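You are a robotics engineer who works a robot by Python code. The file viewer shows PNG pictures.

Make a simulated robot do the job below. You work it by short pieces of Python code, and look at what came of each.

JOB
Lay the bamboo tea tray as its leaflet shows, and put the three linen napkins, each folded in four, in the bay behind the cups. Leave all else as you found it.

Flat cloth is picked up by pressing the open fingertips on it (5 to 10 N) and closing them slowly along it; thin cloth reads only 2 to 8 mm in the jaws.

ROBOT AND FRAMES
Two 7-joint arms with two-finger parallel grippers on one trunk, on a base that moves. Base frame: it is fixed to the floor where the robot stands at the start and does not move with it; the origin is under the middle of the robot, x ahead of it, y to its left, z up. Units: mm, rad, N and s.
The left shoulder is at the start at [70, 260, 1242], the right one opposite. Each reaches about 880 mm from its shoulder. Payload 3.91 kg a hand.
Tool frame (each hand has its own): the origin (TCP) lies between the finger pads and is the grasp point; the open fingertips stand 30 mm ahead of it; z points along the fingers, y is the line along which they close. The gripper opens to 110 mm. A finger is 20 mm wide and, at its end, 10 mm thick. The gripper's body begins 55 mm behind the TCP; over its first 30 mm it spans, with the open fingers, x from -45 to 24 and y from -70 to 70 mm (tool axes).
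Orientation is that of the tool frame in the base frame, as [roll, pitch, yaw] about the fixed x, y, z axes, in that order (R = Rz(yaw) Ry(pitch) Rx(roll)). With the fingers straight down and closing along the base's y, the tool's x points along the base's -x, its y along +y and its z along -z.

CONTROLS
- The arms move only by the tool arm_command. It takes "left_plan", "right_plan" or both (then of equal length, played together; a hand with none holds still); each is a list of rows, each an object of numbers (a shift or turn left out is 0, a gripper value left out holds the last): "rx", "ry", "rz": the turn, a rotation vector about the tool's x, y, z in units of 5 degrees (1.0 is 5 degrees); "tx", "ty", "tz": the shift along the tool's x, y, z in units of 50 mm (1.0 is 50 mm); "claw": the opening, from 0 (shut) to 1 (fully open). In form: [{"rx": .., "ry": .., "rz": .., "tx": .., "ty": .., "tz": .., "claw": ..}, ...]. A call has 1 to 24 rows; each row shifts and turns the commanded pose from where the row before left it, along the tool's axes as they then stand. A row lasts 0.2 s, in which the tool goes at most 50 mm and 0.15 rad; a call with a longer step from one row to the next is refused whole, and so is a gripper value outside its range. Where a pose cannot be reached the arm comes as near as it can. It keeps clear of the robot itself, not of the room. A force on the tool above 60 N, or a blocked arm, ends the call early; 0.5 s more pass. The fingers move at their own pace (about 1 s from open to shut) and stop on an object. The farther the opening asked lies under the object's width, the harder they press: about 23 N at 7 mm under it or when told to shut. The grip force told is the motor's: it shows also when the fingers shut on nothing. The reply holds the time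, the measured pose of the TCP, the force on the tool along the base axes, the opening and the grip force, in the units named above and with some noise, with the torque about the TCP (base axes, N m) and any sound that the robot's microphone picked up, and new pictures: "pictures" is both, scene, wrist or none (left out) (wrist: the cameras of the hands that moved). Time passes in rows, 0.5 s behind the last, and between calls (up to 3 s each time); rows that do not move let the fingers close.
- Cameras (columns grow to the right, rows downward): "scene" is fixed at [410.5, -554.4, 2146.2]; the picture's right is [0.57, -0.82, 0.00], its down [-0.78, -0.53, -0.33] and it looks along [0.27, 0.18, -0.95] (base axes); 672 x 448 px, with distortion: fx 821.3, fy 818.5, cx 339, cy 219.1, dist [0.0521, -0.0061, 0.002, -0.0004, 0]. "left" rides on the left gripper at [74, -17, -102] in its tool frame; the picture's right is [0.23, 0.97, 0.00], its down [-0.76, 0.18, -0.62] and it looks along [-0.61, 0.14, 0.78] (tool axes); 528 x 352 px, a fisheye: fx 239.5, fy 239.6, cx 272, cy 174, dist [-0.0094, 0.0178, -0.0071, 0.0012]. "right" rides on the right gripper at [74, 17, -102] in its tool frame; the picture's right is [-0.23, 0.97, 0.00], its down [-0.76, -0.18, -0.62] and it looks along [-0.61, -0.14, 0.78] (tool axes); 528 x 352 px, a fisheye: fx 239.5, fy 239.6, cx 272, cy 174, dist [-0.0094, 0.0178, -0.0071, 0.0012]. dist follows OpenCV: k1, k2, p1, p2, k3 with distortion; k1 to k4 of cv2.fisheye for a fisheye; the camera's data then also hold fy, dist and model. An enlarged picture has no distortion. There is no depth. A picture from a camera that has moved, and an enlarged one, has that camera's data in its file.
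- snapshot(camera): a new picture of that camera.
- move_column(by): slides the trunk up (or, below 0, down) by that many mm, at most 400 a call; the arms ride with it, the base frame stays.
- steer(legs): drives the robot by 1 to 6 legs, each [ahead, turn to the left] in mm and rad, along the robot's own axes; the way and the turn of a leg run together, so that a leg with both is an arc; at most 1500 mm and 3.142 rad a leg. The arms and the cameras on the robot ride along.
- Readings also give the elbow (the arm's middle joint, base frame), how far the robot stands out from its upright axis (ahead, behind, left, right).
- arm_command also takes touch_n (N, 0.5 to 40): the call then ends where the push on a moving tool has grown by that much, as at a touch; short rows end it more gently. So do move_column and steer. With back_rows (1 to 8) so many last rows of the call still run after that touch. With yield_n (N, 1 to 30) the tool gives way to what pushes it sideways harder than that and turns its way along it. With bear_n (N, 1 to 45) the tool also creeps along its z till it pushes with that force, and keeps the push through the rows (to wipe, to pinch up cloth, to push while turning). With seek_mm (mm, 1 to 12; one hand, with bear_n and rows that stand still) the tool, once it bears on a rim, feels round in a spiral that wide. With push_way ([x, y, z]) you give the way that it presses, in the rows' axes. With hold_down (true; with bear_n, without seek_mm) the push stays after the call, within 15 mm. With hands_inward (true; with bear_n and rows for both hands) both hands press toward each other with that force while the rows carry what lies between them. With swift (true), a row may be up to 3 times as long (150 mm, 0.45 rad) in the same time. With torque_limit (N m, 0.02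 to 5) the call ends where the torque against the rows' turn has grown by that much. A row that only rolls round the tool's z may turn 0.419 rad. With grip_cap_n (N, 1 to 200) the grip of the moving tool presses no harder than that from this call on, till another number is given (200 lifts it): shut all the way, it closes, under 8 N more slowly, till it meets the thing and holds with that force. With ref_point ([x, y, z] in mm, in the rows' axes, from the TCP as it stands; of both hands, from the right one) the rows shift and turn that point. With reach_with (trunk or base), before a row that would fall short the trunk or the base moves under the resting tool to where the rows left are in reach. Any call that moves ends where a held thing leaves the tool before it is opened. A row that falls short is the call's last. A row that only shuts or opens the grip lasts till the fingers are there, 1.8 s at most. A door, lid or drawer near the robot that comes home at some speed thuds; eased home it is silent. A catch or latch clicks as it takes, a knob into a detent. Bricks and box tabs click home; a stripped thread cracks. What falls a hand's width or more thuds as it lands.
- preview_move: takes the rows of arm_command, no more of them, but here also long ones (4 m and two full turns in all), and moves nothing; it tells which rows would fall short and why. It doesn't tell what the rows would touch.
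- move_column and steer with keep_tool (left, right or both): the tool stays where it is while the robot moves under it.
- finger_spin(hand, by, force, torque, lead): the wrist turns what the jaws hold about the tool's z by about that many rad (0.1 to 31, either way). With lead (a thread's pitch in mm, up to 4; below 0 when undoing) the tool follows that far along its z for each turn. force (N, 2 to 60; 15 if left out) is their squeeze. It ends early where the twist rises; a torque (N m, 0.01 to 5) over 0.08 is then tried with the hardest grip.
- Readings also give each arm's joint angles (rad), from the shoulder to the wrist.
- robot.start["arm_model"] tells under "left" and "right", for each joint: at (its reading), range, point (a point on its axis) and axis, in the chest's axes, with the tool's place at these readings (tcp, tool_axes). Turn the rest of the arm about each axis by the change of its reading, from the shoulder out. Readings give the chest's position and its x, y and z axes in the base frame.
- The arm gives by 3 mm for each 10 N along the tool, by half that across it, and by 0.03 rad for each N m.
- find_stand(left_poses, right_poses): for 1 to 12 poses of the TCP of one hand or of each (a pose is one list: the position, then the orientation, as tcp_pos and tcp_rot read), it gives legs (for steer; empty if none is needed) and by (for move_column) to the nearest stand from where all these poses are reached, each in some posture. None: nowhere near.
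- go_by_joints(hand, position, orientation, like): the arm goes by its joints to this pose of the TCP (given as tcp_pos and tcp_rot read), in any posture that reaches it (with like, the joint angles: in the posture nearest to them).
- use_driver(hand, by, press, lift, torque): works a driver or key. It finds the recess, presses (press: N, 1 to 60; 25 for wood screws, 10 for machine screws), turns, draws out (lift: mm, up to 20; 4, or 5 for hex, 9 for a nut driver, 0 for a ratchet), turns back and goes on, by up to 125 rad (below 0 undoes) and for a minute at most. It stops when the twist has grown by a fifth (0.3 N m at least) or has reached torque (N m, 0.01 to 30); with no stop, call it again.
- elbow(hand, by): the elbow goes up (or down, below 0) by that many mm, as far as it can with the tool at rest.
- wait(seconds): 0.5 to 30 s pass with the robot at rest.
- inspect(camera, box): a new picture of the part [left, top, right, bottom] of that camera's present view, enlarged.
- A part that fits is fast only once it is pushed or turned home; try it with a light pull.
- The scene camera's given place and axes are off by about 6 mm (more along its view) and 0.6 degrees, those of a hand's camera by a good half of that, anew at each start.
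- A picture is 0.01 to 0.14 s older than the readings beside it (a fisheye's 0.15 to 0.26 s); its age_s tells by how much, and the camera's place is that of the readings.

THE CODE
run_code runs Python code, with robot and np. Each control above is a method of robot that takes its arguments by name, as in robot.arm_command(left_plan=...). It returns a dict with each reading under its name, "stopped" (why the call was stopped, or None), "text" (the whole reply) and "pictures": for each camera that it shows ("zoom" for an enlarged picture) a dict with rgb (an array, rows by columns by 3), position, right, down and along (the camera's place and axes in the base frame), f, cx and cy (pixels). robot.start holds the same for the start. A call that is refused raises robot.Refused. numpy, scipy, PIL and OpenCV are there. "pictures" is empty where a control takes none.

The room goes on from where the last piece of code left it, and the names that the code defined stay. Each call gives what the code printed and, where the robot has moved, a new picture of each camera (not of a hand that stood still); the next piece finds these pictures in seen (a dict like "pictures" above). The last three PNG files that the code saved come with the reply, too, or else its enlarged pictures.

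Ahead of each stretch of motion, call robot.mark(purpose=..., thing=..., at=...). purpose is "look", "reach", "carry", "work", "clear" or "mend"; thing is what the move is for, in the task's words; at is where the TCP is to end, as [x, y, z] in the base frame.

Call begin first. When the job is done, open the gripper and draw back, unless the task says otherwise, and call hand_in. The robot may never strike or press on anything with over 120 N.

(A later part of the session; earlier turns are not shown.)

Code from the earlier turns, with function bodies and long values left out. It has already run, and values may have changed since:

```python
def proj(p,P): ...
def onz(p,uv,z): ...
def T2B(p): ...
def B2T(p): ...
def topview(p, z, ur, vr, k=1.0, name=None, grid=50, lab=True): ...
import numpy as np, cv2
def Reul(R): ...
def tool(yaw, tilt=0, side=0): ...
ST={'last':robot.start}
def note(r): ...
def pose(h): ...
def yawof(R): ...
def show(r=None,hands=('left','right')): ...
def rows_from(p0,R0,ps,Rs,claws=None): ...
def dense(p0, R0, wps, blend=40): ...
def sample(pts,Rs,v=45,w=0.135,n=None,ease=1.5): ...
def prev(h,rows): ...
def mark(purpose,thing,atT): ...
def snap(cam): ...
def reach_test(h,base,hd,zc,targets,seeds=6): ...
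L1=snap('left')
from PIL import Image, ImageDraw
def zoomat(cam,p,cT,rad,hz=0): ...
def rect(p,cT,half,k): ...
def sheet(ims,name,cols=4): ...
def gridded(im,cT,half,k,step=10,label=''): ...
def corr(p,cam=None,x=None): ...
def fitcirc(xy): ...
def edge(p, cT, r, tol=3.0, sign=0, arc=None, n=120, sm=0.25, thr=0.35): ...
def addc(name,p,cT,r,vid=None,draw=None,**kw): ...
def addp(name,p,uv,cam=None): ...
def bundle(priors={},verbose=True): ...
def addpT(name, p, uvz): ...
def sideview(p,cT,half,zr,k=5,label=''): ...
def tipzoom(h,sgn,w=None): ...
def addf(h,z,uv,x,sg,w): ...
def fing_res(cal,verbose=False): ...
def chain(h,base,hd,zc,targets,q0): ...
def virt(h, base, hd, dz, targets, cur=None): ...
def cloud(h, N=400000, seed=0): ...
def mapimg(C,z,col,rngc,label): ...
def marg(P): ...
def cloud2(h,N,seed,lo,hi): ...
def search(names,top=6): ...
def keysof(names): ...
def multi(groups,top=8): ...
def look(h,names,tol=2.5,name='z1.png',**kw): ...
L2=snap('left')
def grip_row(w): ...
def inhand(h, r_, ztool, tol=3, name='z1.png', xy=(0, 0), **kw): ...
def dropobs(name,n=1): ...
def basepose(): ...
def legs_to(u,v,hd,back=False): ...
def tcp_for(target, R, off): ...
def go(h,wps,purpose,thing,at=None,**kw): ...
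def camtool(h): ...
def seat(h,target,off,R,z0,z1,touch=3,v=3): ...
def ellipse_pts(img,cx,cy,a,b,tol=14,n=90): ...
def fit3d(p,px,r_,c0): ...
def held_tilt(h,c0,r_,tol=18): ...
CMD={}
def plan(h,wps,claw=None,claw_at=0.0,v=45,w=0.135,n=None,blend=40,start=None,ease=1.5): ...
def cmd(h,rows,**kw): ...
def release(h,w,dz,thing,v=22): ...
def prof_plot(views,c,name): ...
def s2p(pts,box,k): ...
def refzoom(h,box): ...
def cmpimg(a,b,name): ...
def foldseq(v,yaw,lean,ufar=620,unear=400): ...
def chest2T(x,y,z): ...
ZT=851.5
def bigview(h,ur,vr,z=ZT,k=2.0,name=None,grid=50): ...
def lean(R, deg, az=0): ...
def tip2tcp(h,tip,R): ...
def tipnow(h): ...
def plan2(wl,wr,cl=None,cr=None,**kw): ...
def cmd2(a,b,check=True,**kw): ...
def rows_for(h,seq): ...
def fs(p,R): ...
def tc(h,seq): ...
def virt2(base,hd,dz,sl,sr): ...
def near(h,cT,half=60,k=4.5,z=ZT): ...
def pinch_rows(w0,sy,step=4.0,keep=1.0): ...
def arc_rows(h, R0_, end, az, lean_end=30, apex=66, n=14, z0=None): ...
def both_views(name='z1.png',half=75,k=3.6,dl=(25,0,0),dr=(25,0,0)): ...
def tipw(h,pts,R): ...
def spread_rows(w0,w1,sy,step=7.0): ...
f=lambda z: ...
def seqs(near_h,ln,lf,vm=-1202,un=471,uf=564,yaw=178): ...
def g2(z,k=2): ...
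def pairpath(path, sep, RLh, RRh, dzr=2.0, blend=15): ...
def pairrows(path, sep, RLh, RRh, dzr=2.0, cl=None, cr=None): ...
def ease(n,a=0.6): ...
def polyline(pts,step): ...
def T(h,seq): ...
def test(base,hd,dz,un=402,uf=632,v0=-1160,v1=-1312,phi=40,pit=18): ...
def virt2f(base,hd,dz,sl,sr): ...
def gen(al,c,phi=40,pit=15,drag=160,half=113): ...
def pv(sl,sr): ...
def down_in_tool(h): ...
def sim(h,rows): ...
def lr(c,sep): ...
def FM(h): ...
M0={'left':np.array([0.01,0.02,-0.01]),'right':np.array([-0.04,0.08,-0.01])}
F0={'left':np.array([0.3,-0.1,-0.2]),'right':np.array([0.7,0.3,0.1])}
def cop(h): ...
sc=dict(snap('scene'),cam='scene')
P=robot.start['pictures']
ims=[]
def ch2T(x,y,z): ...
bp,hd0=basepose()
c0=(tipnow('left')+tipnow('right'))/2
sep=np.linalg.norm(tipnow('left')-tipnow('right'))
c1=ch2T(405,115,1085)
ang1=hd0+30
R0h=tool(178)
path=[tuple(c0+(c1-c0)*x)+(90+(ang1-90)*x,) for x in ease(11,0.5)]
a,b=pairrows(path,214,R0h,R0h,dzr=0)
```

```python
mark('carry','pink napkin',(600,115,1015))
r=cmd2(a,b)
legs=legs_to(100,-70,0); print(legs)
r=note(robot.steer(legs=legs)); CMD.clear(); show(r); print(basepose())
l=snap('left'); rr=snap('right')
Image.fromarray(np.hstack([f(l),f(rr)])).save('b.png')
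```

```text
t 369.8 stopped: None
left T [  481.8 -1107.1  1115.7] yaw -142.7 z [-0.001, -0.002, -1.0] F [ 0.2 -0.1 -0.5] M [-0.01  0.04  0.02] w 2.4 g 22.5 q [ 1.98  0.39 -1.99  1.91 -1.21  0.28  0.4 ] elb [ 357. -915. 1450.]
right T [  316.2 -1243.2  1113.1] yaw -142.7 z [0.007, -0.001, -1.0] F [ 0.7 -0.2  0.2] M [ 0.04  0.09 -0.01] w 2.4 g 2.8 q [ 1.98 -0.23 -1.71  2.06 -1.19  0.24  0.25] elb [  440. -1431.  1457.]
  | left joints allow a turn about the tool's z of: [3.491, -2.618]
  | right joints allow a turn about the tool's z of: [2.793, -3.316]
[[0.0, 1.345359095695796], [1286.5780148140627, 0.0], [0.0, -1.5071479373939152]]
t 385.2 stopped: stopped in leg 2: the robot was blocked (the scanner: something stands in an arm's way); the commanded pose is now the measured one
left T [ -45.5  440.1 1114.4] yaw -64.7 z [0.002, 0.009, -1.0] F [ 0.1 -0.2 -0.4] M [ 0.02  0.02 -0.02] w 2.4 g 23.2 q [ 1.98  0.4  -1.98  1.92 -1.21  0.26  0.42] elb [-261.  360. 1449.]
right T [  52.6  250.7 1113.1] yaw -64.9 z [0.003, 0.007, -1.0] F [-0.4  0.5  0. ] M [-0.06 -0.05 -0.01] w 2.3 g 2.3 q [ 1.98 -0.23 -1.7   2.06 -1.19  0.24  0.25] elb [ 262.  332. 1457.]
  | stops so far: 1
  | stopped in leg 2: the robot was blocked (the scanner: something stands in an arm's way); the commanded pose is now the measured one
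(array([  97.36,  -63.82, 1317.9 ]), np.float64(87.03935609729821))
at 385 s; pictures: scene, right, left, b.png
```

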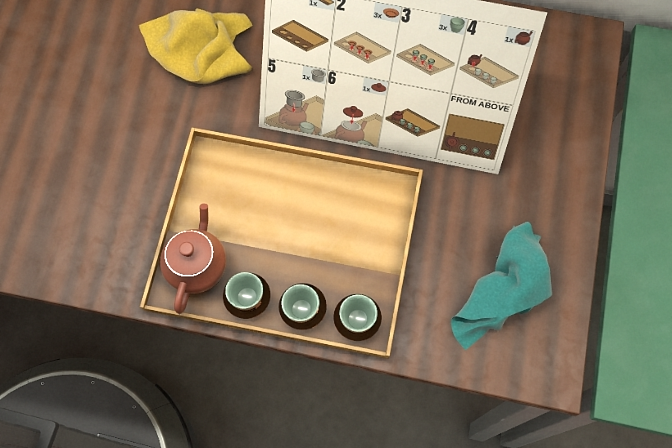

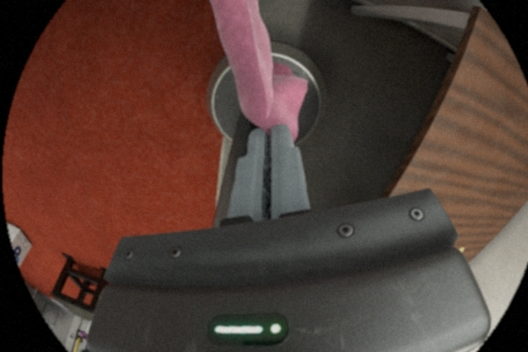

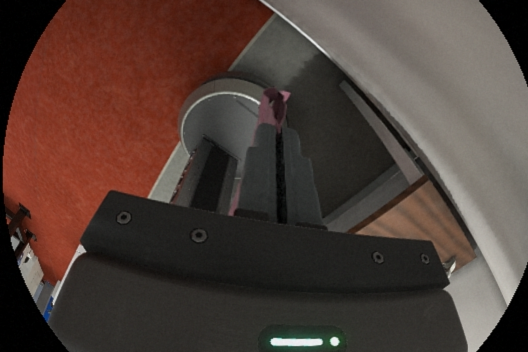

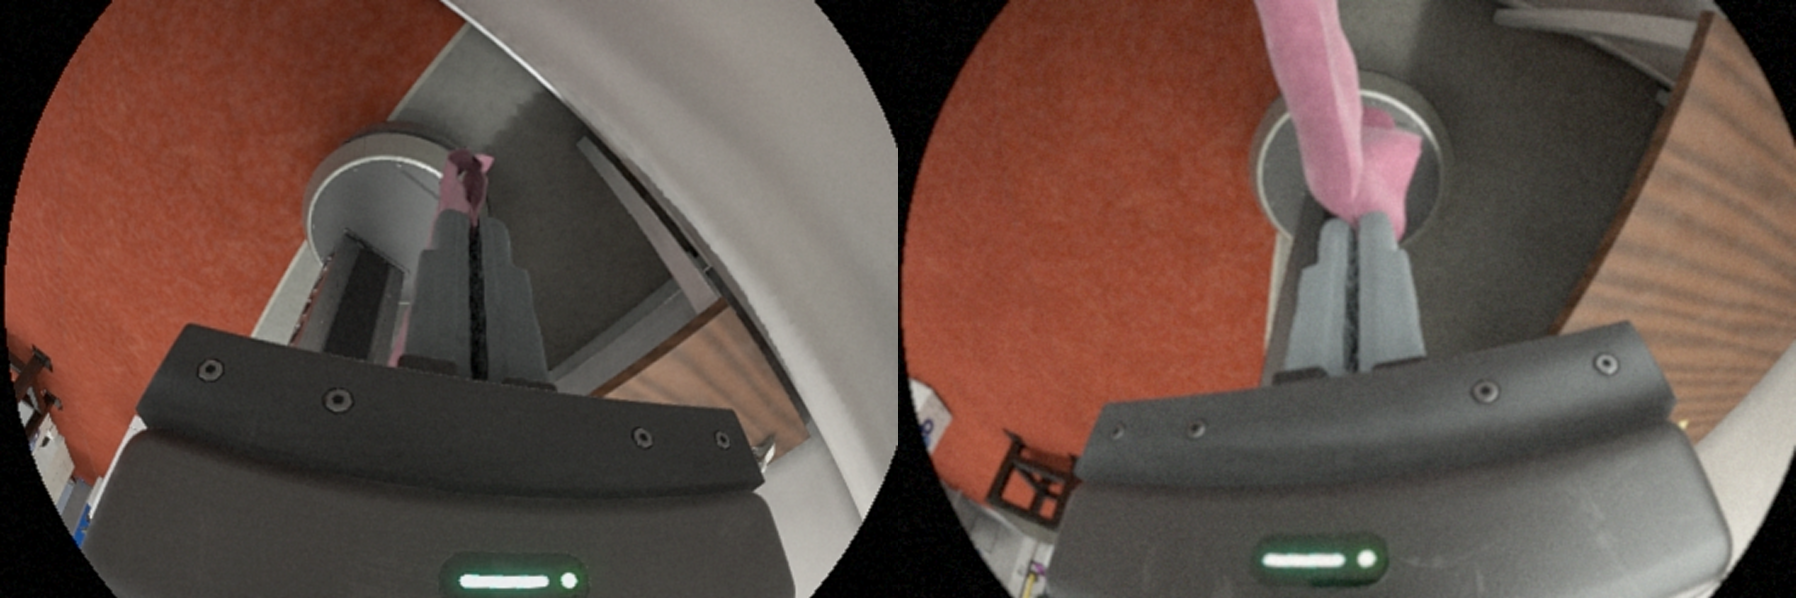

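```python
c=corr(dict(l,cam='left'))
print(B2T(c['position']))
for uv in ((445,3),(500,45),(550,90)):
    print(B2T(onz(c,np.array([uv])/1.7,0.)))
print(ST['last']['text'][-420:])
z=robot.inspect(camera='left',box=[240,0,480,200])['pictures']['zoom']; Image.fromarray(f(z)).save('a.png')
```

```text
[ -92.6   496.67 1213.5 ]
[[-172.01  519.32    0.  ]]
[[ 24.85 519.08   0.  ]]
[[223.1  513.81   0.  ]]
.0, 1457.0]
trunk travel left (down, up): [-828.0, 112.0]
robot x, y, heading: [113.8, -18.9, 1.929]
stands out: [580.0, 280.0, 450.0, 330.0]
chest position: [114.7, -19.9, 1317.9]
chest axes: [[-0.3492, 0.937, -0.0002], [-0.937, -0.3492, -0.0001], [-0.0002, 0.0001, 1.0]]
stops so far: 1
stopped in leg 2: the robot was blocked (the scanner: something stands in an arm's way); the commanded pose is now the measured one
at 385 s; pictures: a.png
```

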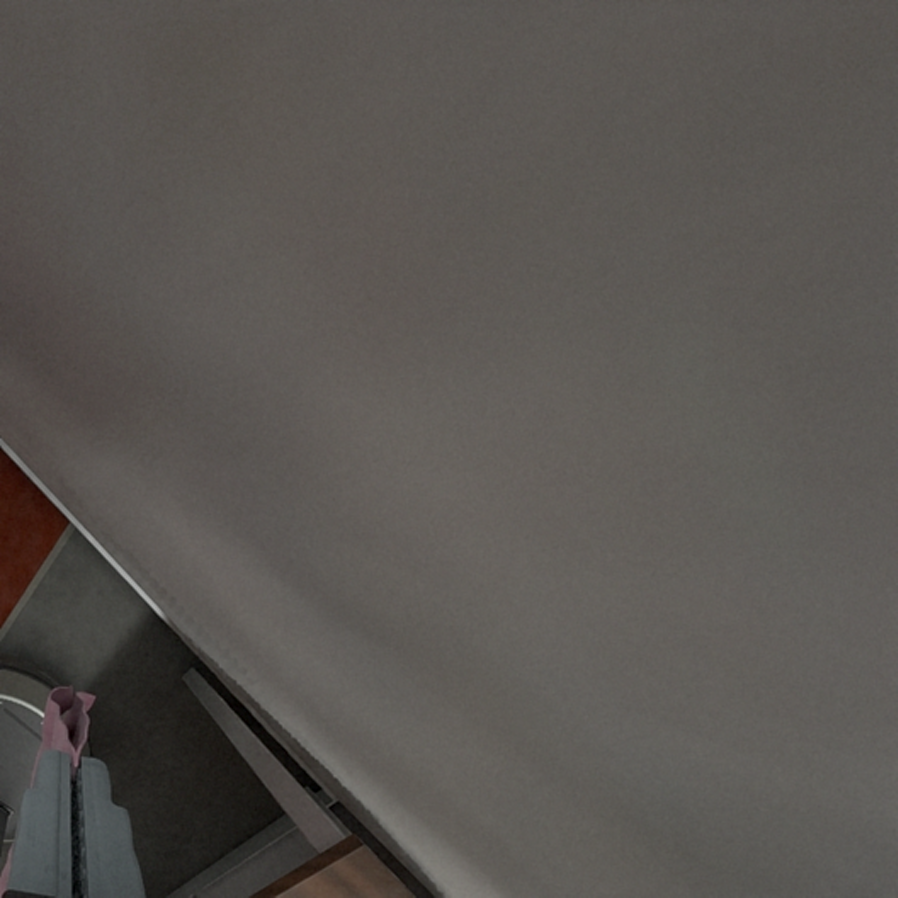

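```python
mark('carry','pink napkin',(570,115,1015))
r=note(robot.steer(legs=[[-75.,0.],[0.,float(np.radians(6-87.0))]])); CMD.clear(); show(r); print(basepose())
l=snap('left'); rr=snap('right')
Image.fromarray(np.hstack([f(l),f(rr)])).save('b.png')
```

```text
t 389.9 stopped: None
left T [ 568.1   82.7 1114.6] yaw -145.4 z [0.007, -0.002, -1.0] F [ 0.3 -0.  -0.5] M [-0.01  0.03  0.03] w 2.4 g 23.1 q [ 1.98  0.4  -1.98  1.92 -1.21  0.26  0.42] elb [ 456.  282. 1449.]
right T [ 396.7  -44.5 1112.6] yaw -145.6 z [0.007, -0.002, -1.0] F [ 0.6 -0.1  0.2] M [0.01 0.07 0.  ] w 2.4 g 3.0 q [ 1.97 -0.23 -1.7   2.06 -1.19  0.24  0.25] elb [ 510. -238. 1456.]
  | stops so far: 1
(array([  93.72, -138.95, 1317.9 ]), np.float64(6.256758066838517))
at 390 s; pictures: scene, right, left, b.png
```

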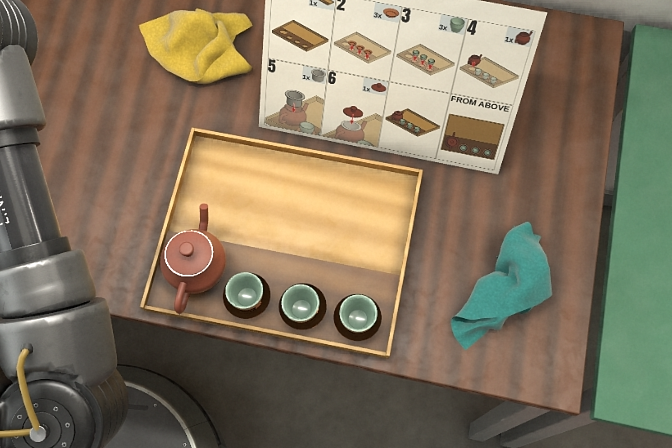

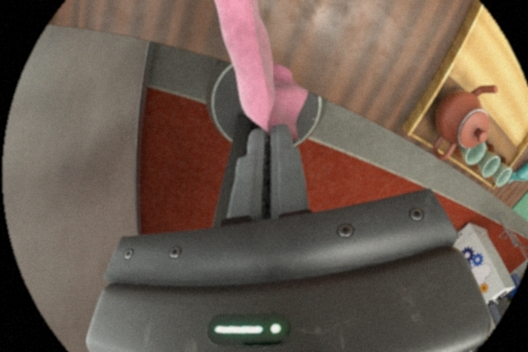

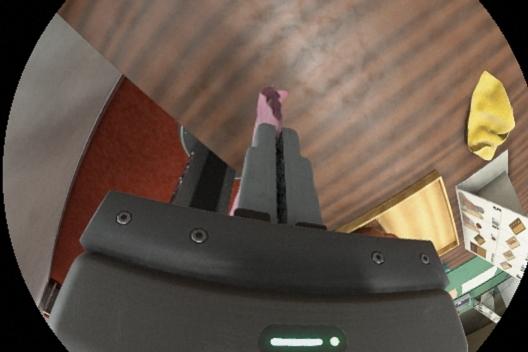

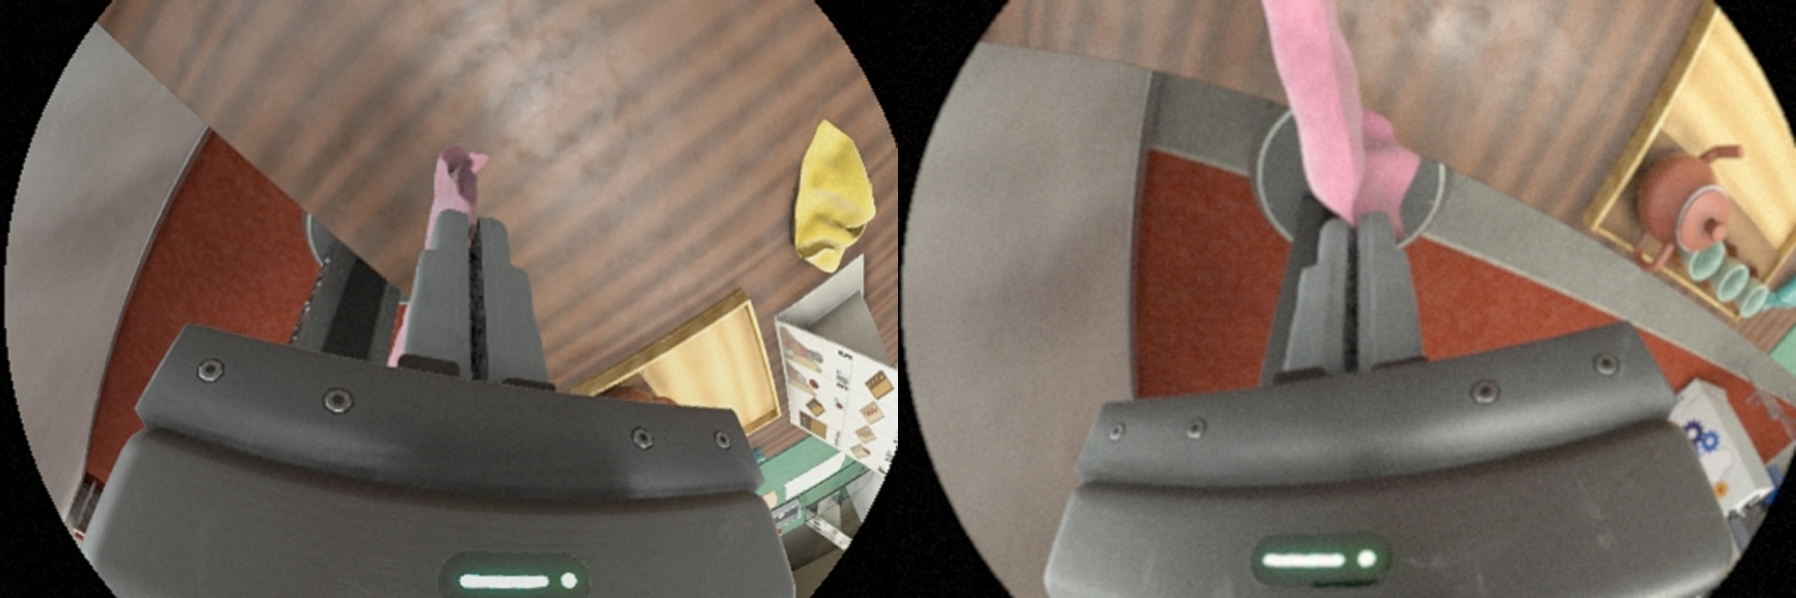

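```python
bp,hd0=basepose()
mark('carry','pink napkin',(660,-45,894))
r=note(robot.move_column(by=-80.)); CMD.clear(); show(r)
tl=tipnow('left'); tr=tipnow('right'); c0=(tl+tr)/2; sep=np.linalg.norm((tl-tr)[:2]); aze=np.degrees(np.arctan2(*(tl-tr)[[1,0]])); print(c0,sep,aze)
E=np.array([np.cos(np.radians(aze)),np.sin(np.radians(aze)),0]); G=np.array([E[1],-E[0],0]); Rb=tool(180+aze)
def layrows(c0,E,G,Rb,prof,sep,leanL,leanR,step=13):
    # prof: (s along G, z left, z right, lean share)
    P=np.array(polyline([(p[0],p[1],p[2],p[3]) for p in prof],step*1.15)); az=np.degrees(np.arctan2(G[1],G[0]))+180; out=[]
    for h,sg,k,ln in (('left',1,1,leanL),('right',-1,2,leanR)):
        seq=[(np.r_[(c0+p[0]*G+sg*sep/2*E)[:2],p[k]],lean(Rb,ln*p[3],az)) for p in P]
        out.append(rows_for(h,seq)); ST['plannedR',h]=seq[-1][1]
    return out
a,b=layrows(c0,E,G,Rb,[(0,tl[2],tr[2],0),(8,972,988,0),(112,882,890,0.7),(152,864,866,1)],214,8,25)
print(len(a),robot.preview_move(left_plan=a,right_plan=b)['text'])
```

```text
t 391.8 stopped: None
left T [ 567.5   82.7 1035.4] yaw -145.4 z [0.006, -0.0, -1.0] F [ 0.3 -0.3 -0.5] M [0.02 0.04 0.03] w 2.4 g 23.8 q [ 1.98  0.4  -1.98  1.92 -1.21  0.27  0.42] elb [ 455.  283. 1370.]
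right T [ 396.   -45.1 1033. ] yaw -145.6 z [0.007, -0.002, -1.0] F [ 0.2 -0.1 -0.3] M [0.02 0.02 0.  ] w 2.4 g 2.2 q [ 1.98 -0.23 -1.7   2.06 -1.19  0.24  0.25] elb [ 510. -238. 1376.]
  | stops so far: 1
[ 482.49   18.97 1004.78] 213.9044827122114 36.277339516160396
18 every row is in reach
at 392 s; pictures: scene, right, left
```

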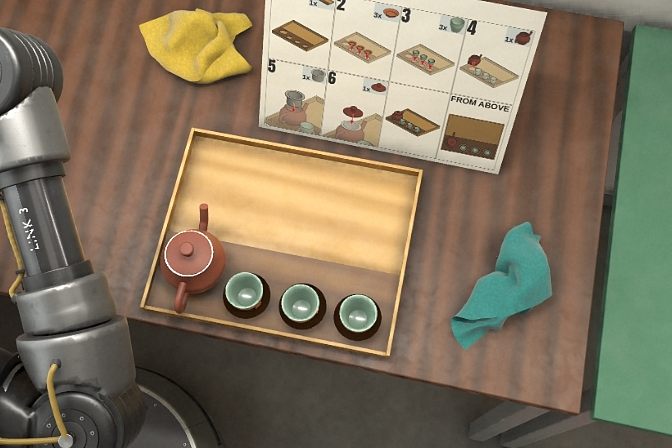

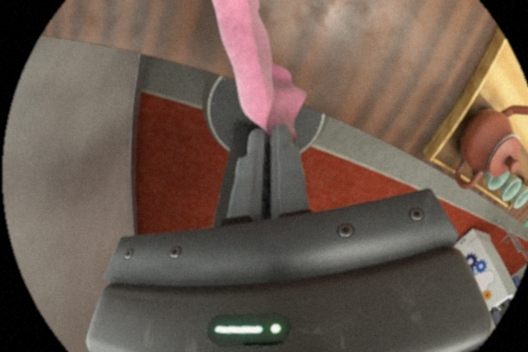

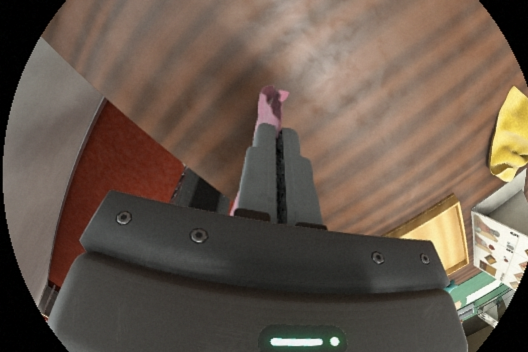

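```python
a,b=layrows(c0,E,G,Rb,[(0,tl[2],tr[2],0),(-32,985,998,0),(-28,968,982,0),(15,946,958,0.1),(115,880,888,0.7),(155,864,866,1)],214,8,25)
print(len(a),robot.preview_move(left_plan=a,right_plan=b)['text'])
mark('carry','pink napkin',(660,-45,894))
r=cmd2(a+[{}],b+[{}])
cc=c0+95*G
zl_,i1=near('left',cc,150,1.75); zr_,i2=near('right',cc,150,1.75); sheet([zl_['rgb'],zr_['rgb'],i1,i2],'z1.png',2)
```

```text
21 every row is in reach
t 397.1 stopped: None
left T [662.3 -45.9 893.3] yaw -143.5 z [-0.076, 0.112, -0.991] F [ 0.2  0.1 -0.3] M [-0.03  0.03  0.01] w 2.4 g 23.3 q [ 1.65 -0.2  -2.19  1.   -1.19  0.42  0.18] elb [ 510.   68. 1248.]
right T [ 495.9 -180.4  891.5] yaw -143.7 z [-0.252, 0.343, -0.905] F [-0.3  0.1  0.6] M [-0.03 -0.05 -0.02] w 2.3 g 1.8 q [ 1.56  0.45 -1.96  2.01 -0.84  0.06 -0.59] elb [ 558. -491. 1220.]
  | left joints allow a turn about the tool's z of: [3.491, -2.967]
  | right joints allow a turn about the tool's z of: [3.665, -2.443]
  | stops so far: 1
at 397 s; pictures: scene, right, left, z1.png
```

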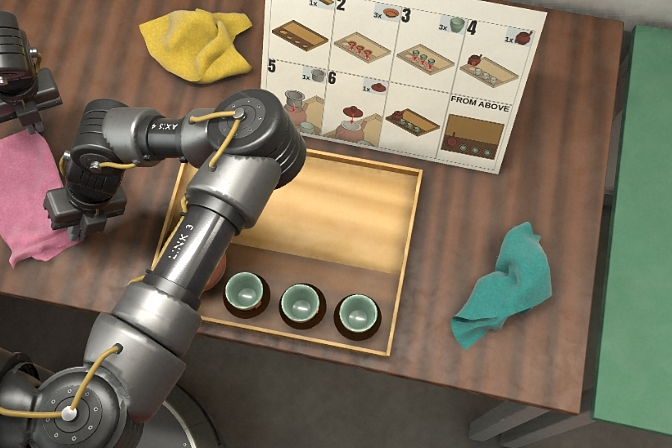

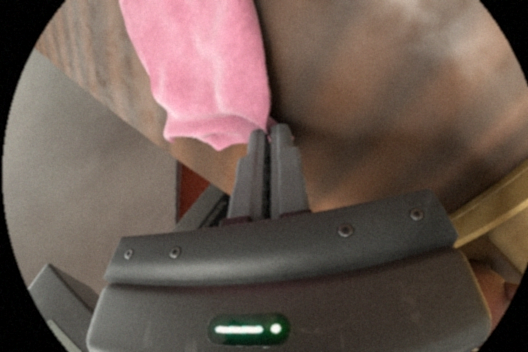

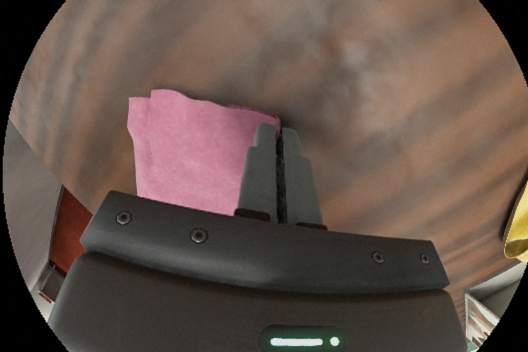

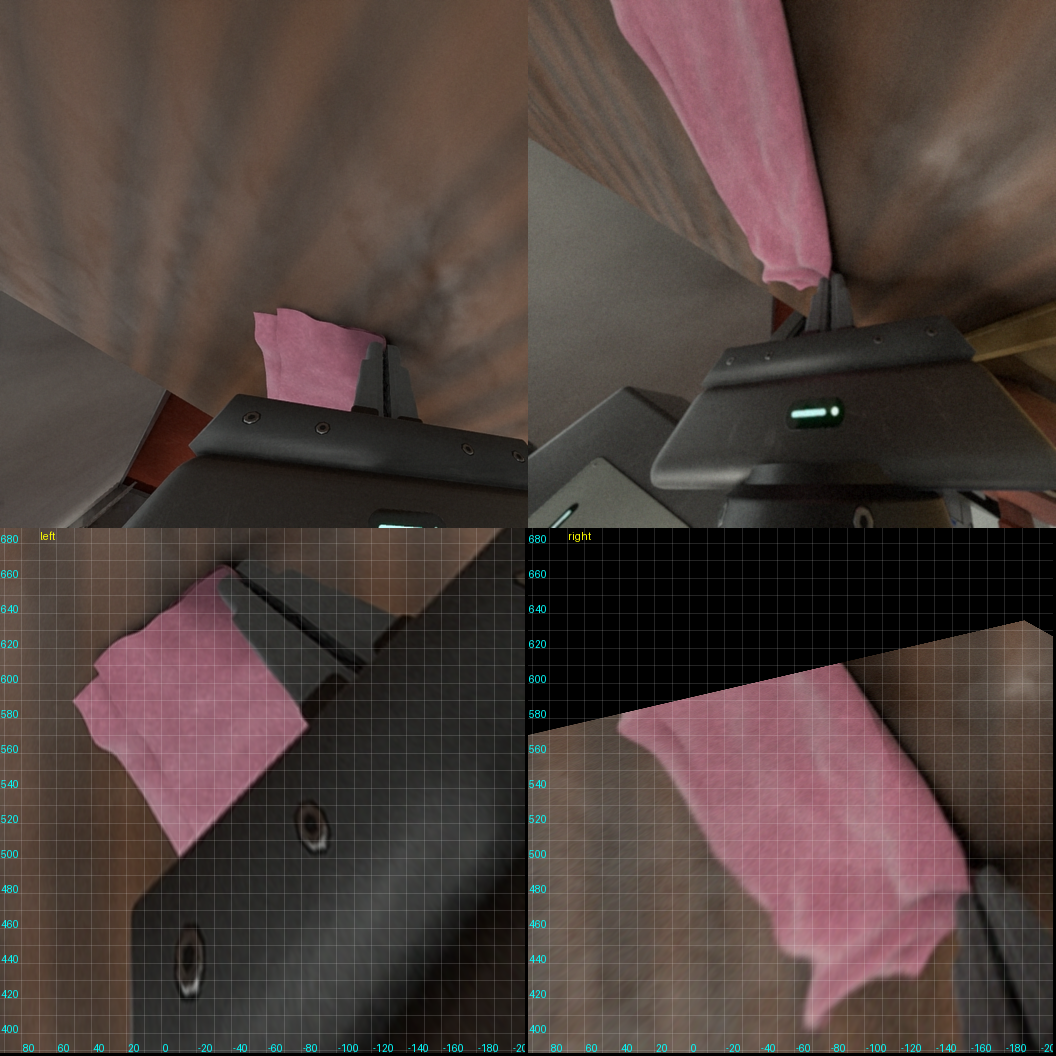

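```python
def stripview(z,o,E,er,gr,k=3.0,zz=ZT+2,step=10,label=''):
    # top view in the strip's axes: e up in the picture, g to the right; o is the origin
    G=np.array([E[1],-E[0],0]); W=int((gr[1]-gr[0])*k); H=int((er[1]-er[0])*k)
    gg,ee=np.meshgrid(gr[0]+np.arange(W)/k,er[1]-np.arange(H)/k)
    P=np.array([o[0],o[1],zz])+ee.reshape(-1,1)*E+gg.reshape(-1,1)*G; p=corr(z)
    q=proj(p,T2B(P)).astype(np.float32); q[((T2B(P)-p['position'])@p['along'])<0]=-10
    im=cv2.remap((255*(z['rgb']/255.)**0.8).astype(np.uint8),q[:,0].reshape(H,W),q[:,1].reshape(H,W),cv2.INTER_CUBIC)
    I=Image.fromarray(im); d=ImageDraw.Draw(I,'RGBA')
    for e in range(int(np.ceil(er[0]/step)*step),int(er[1]),step):
        y=(er[1]-e)*k; d.line([0,y,W,y],fill=(255,255,255,60 if e%(5*step)==0 else 22))
        if e%(2*step)==0: d.text((2,y-10),str(e),fill=(0,255,255,255))
    for g in range(int(np.ceil(gr[0]/step)*step),int(gr[1]),step):
        x=(g-gr[0])*k; d.line([x,0,x,H],fill=(255,255,255,60 if g%(5*step)==0 else 22))
        if g%(2*step)==0: d.text((x+2,H-12),str(g),fill=(0,255,255,255))
    d.text((40,2),label,fill=(255,255,0,255)); return np.array(I)
def zoomfor(cam,o,E,er,gr,zz=ZT):
    G=np.array([E[1],-E[0],0]); c=dict(snap(cam),cam=cam); cc=corr(c); Hh,Ww=c['rgb'].shape[:2]
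    gg,ee=np.meshgrid(np.linspace(*gr,7),np.linspace(*er,7)); P=np.array([o[0],o[1],zz])+ee.reshape(-1,1)*E+gg.reshape(-1,1)*G
    q=proj(cc,T2B(P)); lim=Hh if cam=='scene' else 235
    b=[int(np.clip(q[:,0].min(),0,Ww-20)),int(np.clip(q[:,1].min(),0,lim-20)),int(np.clip(q[:,0].max()+1,20,Ww)),int(np.clip(q[:,1].max()+1,20,lim))]
    return dict(robot.inspect(camera=cam,box=b)['pictures']['zoom'],cam=cam)
def sv(cams,o,E,er,gr,k=3.0,name='s.png',raw=True):
    zs=[zoomfor(c,o,E,er,gr) for c in cams]
    Image.fromarray(np.hstack([stripview(z,o,E,er,gr,k,label=z['cam']) for z in zs])).save(name)
    if raw:
        ims=[(255*(z['rgb']/255.)**0.75).astype(np.uint8) for z in zs]; ims=[cv2.resize(i,(int(i.shape[1]*700/i.shape[0]),700),interpolation=cv2.INTER_CUBIC) for i in ims]
        Image.fromarray(np.hstack(ims)).save('raw.png')
    return zs
OA=tipnow('right'); print(OA)
zs=sv(['scene','right'],OA,E,(-50,130),(-150,30),4.0)
```

```text
[ 488.37 -169.26  865.35]
at 397 s; pictures: s.png, raw.png
```

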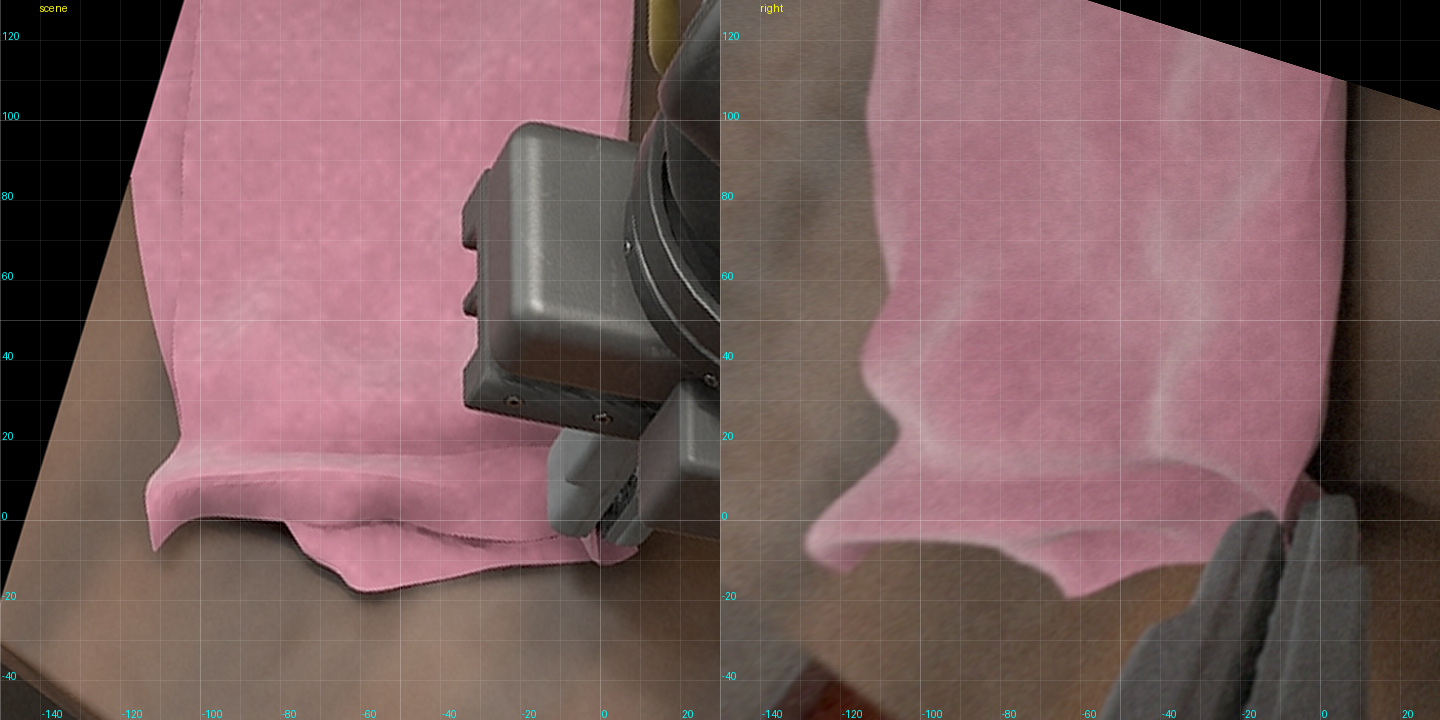

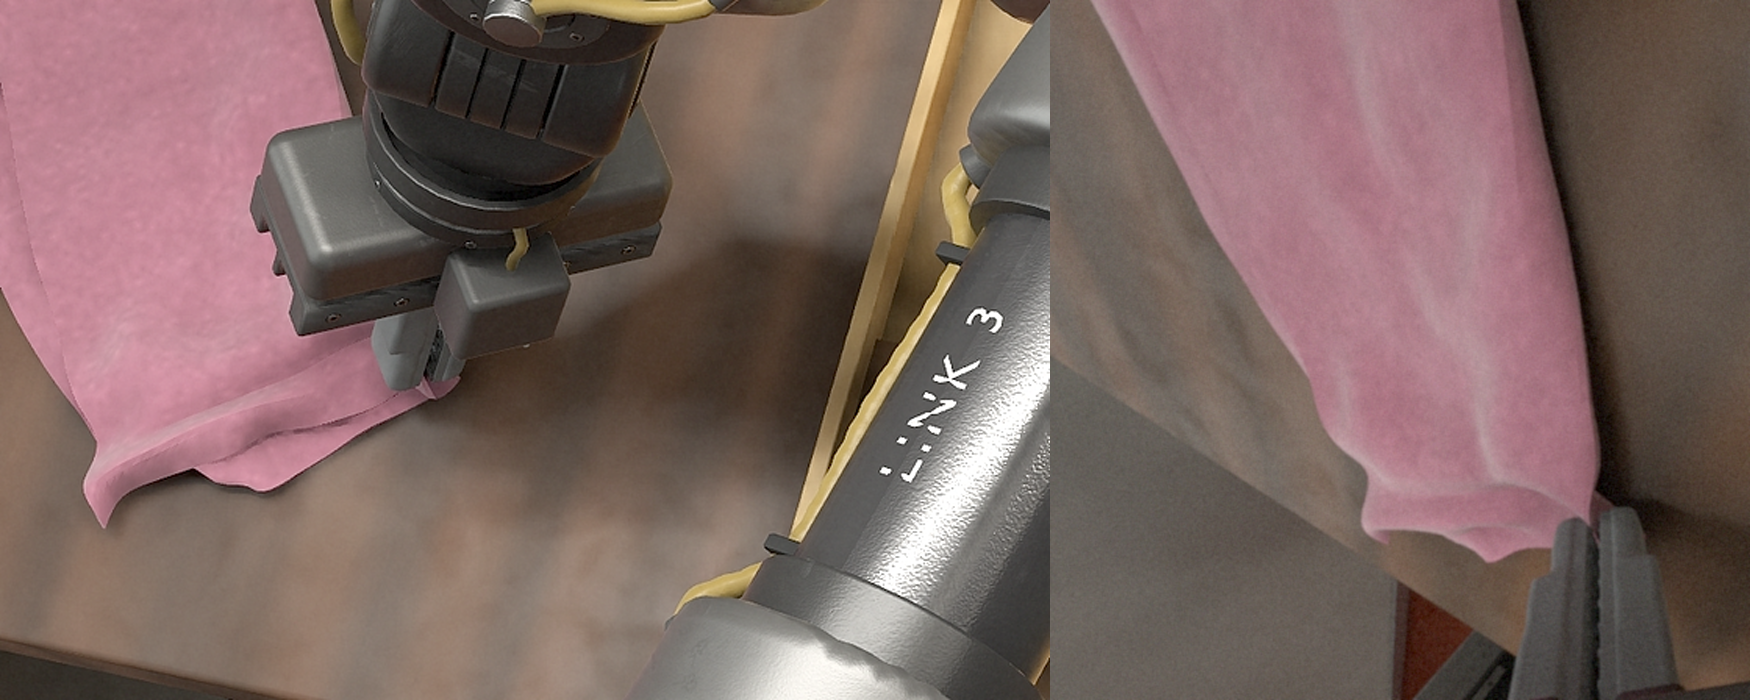

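```python
def SP(e,g,z): return np.r_[(OA+e*E+g*G)[:2],z]
azg=aze-90
tl=tipnow('left'); print((tl-OA)@E,(tl-OA)@G)
def pvT(sl,sr):
    bp,hd0=basepose(); return virt2f(bp[:2],hd0,0,T('left',sl),T('right',sr))
for yb in (aze+270,aze+260):
  for phi in (25,35,42):
    for pit in (15,25):
      RB=tool(yb); RA=lean(Rb,phi,azg+180)
      sl=[(SP(214,15,910),Rb),(SP(110,-60,920),tool((yb+aze+180)/2)),(SP(8,-66,895),RB),(SP(8,-66,853),RB),(SP(110,-66,930),lean(RB,pit/2,aze+180)),(SP(222,-66,870),lean(RB,pit,aze+180))]
      sr=[(SP(0,0,865),RA)]*4+[(SP(105,0,930),lean(RA,pit/2,aze+180)),(SP(218,5,870),lean(RA,pit,aze+180))]
      print(round(yb),phi,pit,pvT(sl,sr))
```

```text
213.895985953606 0.40042608258991
306 25 15 r:6 joint 3 at its end (1 is at the sh 4.0
306 25 25 r:6 joint 3 at its end (1 is at the sh 39.0
306 35 15 OK
306 35 25 r:6 joint 3 at its end (1 is at the sh 28.0
306 42 15 OK
306 42 25 r:6 joint 3 at its end (1 is at the sh 17.0
296 25 15 r:6 joint 3 at its end (1 is at the sh 4.0
296 25 25 r:6 joint 3 at its end (1 is at the sh 39.0
296 35 15 OK
296 35 25 r:6 joint 3 at its end (1 is at the sh 28.0
296 42 15 OK
296 42 25 r:6 joint 3 at its end (1 is at the sh 17.0
at 397 s; pictures: scene
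```

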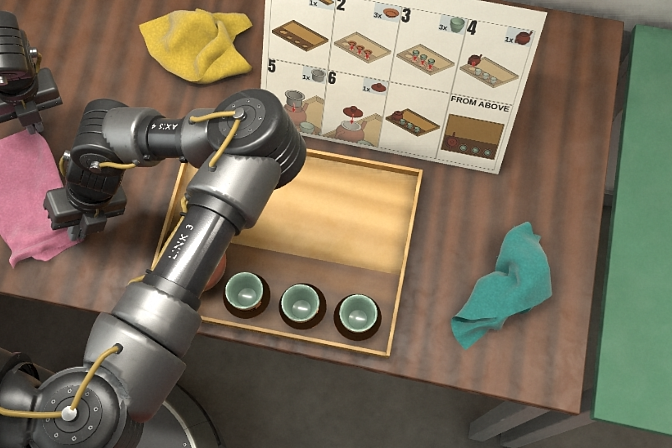

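```python
RB=tool(aze+268); RA=lean(Rb,33,azg+180); Rl0=CMD['left']
wl=[(tip2tcp('left',SP(214,14,872),Rl0),Rl0,6),(tip2tcp('left',SP(210,16,915),Rb),Rb,20),(tip2tcp('left',SP(110,-60,925),tool(aze+225)),tool(aze+225)),(tip2tcp('left',SP(8,-66,888),RB),RB)]
wr=[(tip2tcp('right',SP(0,2,864),RA),RA)]
a,b=plan2(wl,wr,v=35,cl=32,claw_at=0.5)
a=[grip_row(22),{}]+a+[{}]; b=[{},{}]+b+[{}]
print(len(a))
mark('reach','pink napkin',wl[-1][0])
r=cmd2(a,b)
zs=sv(['scene','left'],OA,E,(-50,260),(-150,50),2.8)
```

```text
18
t 401.5 stopped: None
left T [ 455.1 -111.   917.9] yaw -55.7 z [0.001, -0.002, -1.0] F [ 0.5 -0.1 -0.3] M [0.   0.05 0.  ] w 32.4 g 0.0 q [ 1.68 -0.1  -1.9   1.99 -1.22 -0.04  2.55] elb [ 512.  101. 1266.]
right T [ 499.3 -185.2  887.9] yaw -143.5 z [-0.324, 0.441, -0.837] F [ 0.5 -0.2  0.9] M [-0.02  0.01  0.  ] w 2.3 g 2.3 q [ 1.5   0.53 -1.95  1.96 -0.77  0.17 -0.7 ] elb [ 547. -519. 1202.]
  | left joints allow a turn about the tool's z of: [5.585, -0.349]
  | right joints allow a turn about the tool's z of: [3.665, -2.443]
  | stops so far: 1
at 402 s; pictures: scene, right, left, s.png, raw.png
```

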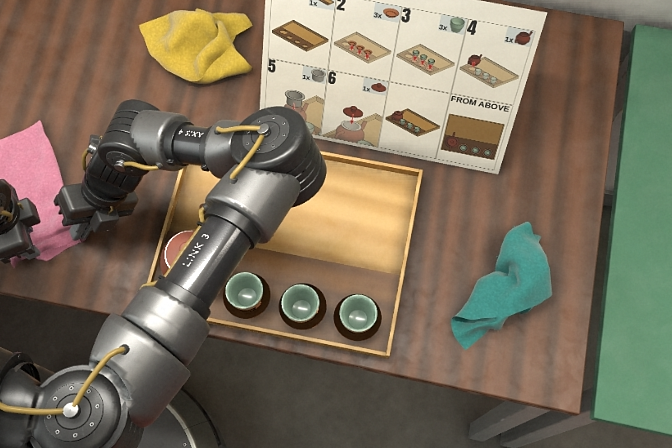

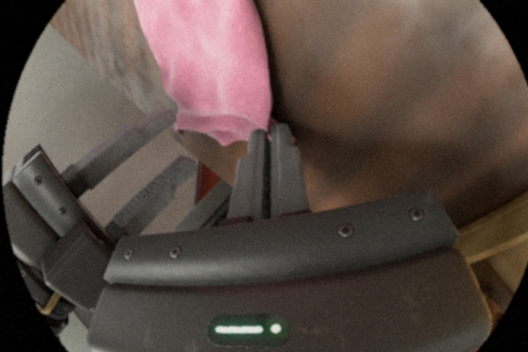

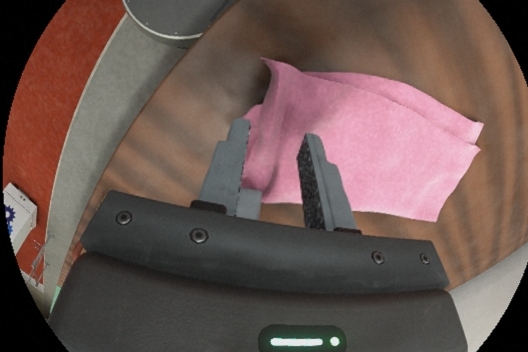

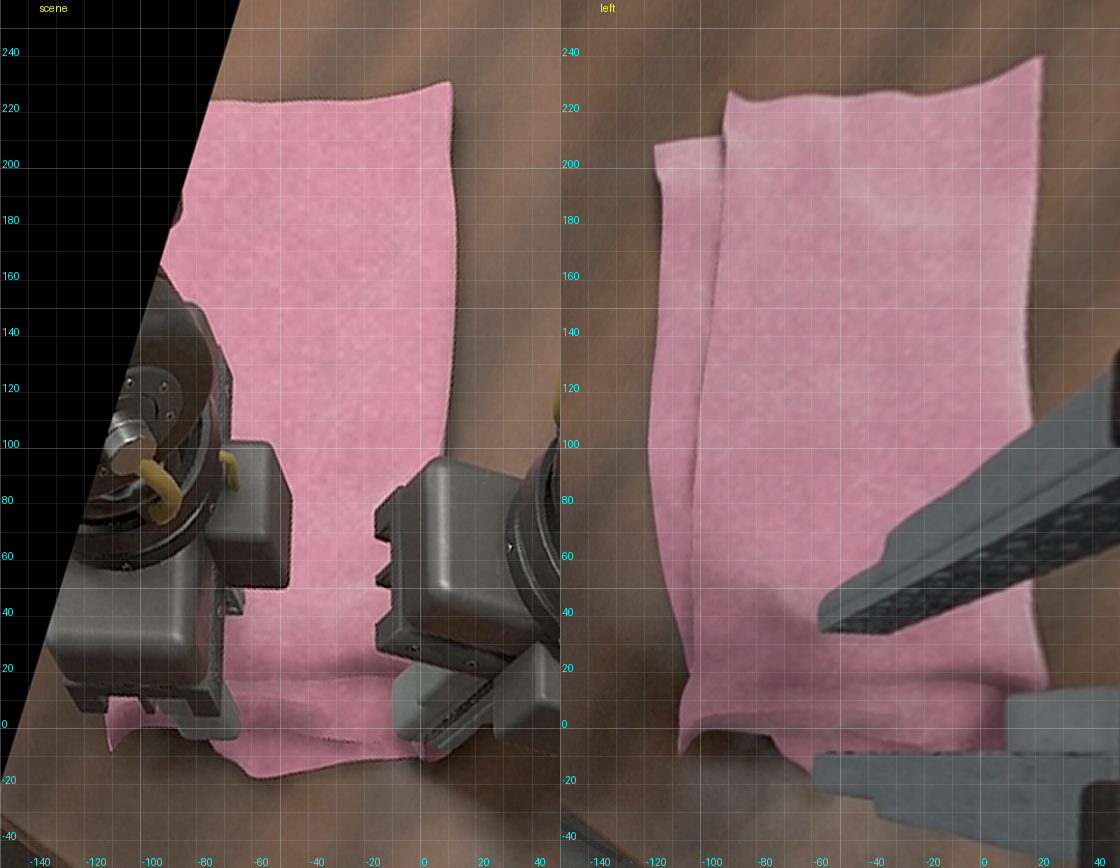

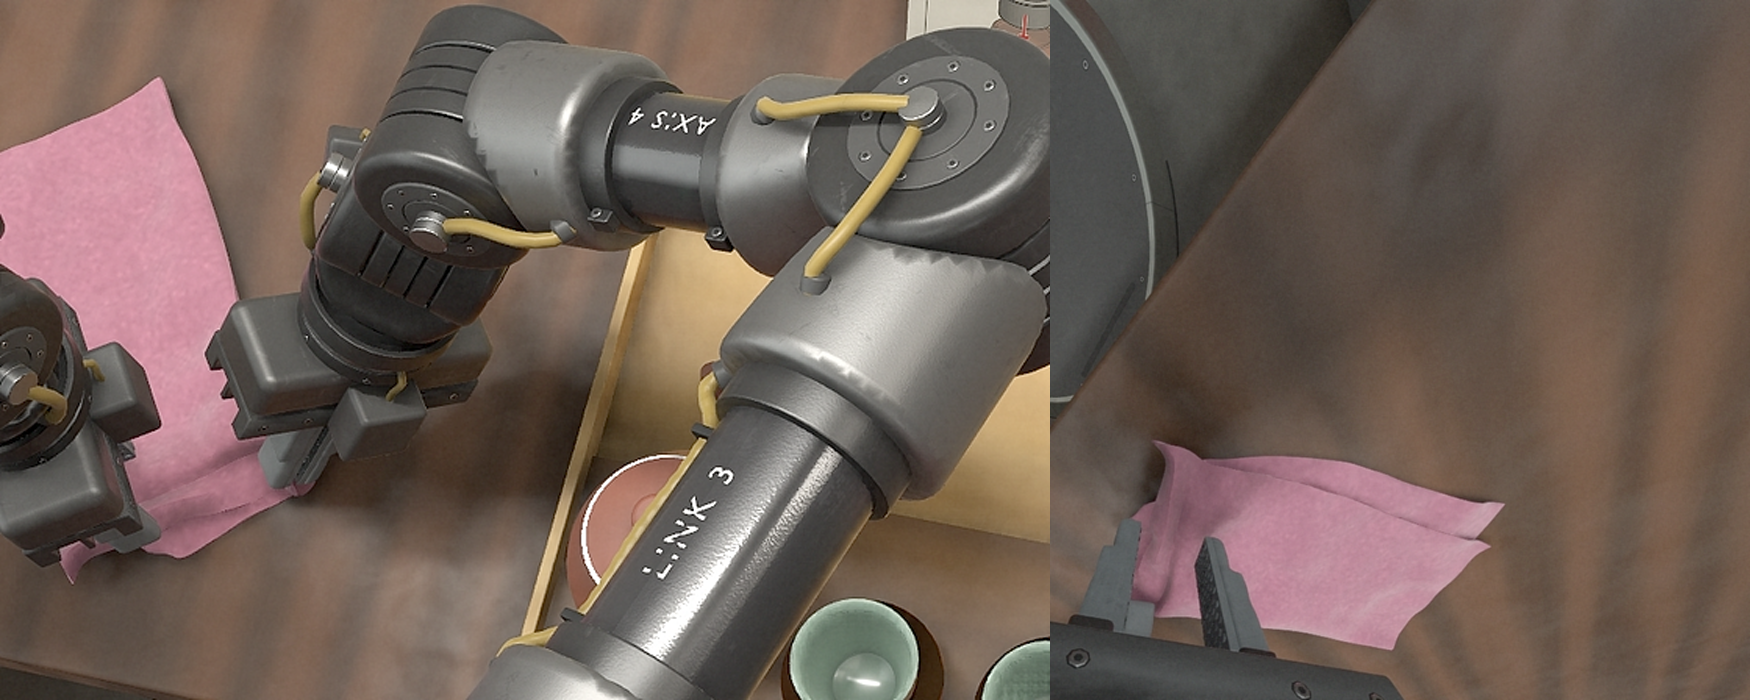

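```python
def zero_ft(h):
    F0[h],M0[h]=FM(h)
def press(hs,N=8,tol=9,verbose=True,maxit=3):
    # bear down with the open fingertips, then tip each hand until both fingers bear alike
    r=note(robot.arm_command(**{h+'_plan':[{}]*4 for h in hs},bear_n=N))
    for it in range(maxit):
        c={h:cop(h) for h in hs}
        if verbose: print(c)
        if all(abs(c[h][0])<=tol for h in hs): break
        pl={h+'_plan':[dict(rx=float(np.clip(-c[h][0]*0.004,-0.2,0.2)) if abs(c[h][0])>tol else 0.),{},{}] for h in hs}
        r=note(robot.arm_command(**pl,bear_n=N))
    else: print({h:cop(h) for h in hs})
    return r
zero_ft('left')
wl=tipw('left',[SP(9,-63,870),SP(9,-63,855.5)],RB)
r=go('left',wl,'reach','pink napkin',v=14)
mark('work','pink napkin',wl[-1][0])
r=press(['left']); show(r,['left']); t=tipnow('left')-OA; print(t@E,t@G)
zs=sv(['scene','left'],OA,E,(-50,90),(-140,30),4.0)
```

```text
rows 4
t 402.7 stopped: None
left T [ 457.1 -112.9  885. ] yaw -55.8 z [0.001, -0.001, -1.0] F [ 0.3 -0.  -0.1] M [-0.02  0.02  0.01] w 32.4 g 0.0 q [ 1.61 -0.11 -1.95  1.93 -1.2  -0.1   2.5 ] elb [ 514.   97. 1239.]
  | left joints allow a turn about the tool's z of: [5.585, -0.524]
  | stops so far: 1
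{'left': (-2.6, 5.3)}
t 403.7 stopped: None
left T [ 457.2 -113.1  882.3] yaw -55.8 z [0.001, -0.001, -1.0] F [0.3 1.4 9.3] M [-0.02  0.04 -0.01] w 32.3 g 0.1 q [ 1.6  -0.11 -1.95  1.92 -1.2  -0.1   2.5 ] elb [ 514.   97. 1236.]
  | left joints allow a turn about the tool's z of: [5.585, -0.524]
  | stops so far: 1
8.661141979679268 -62.72905863824013
at 404 s; pictures: scene, left, s.png, raw.png
```

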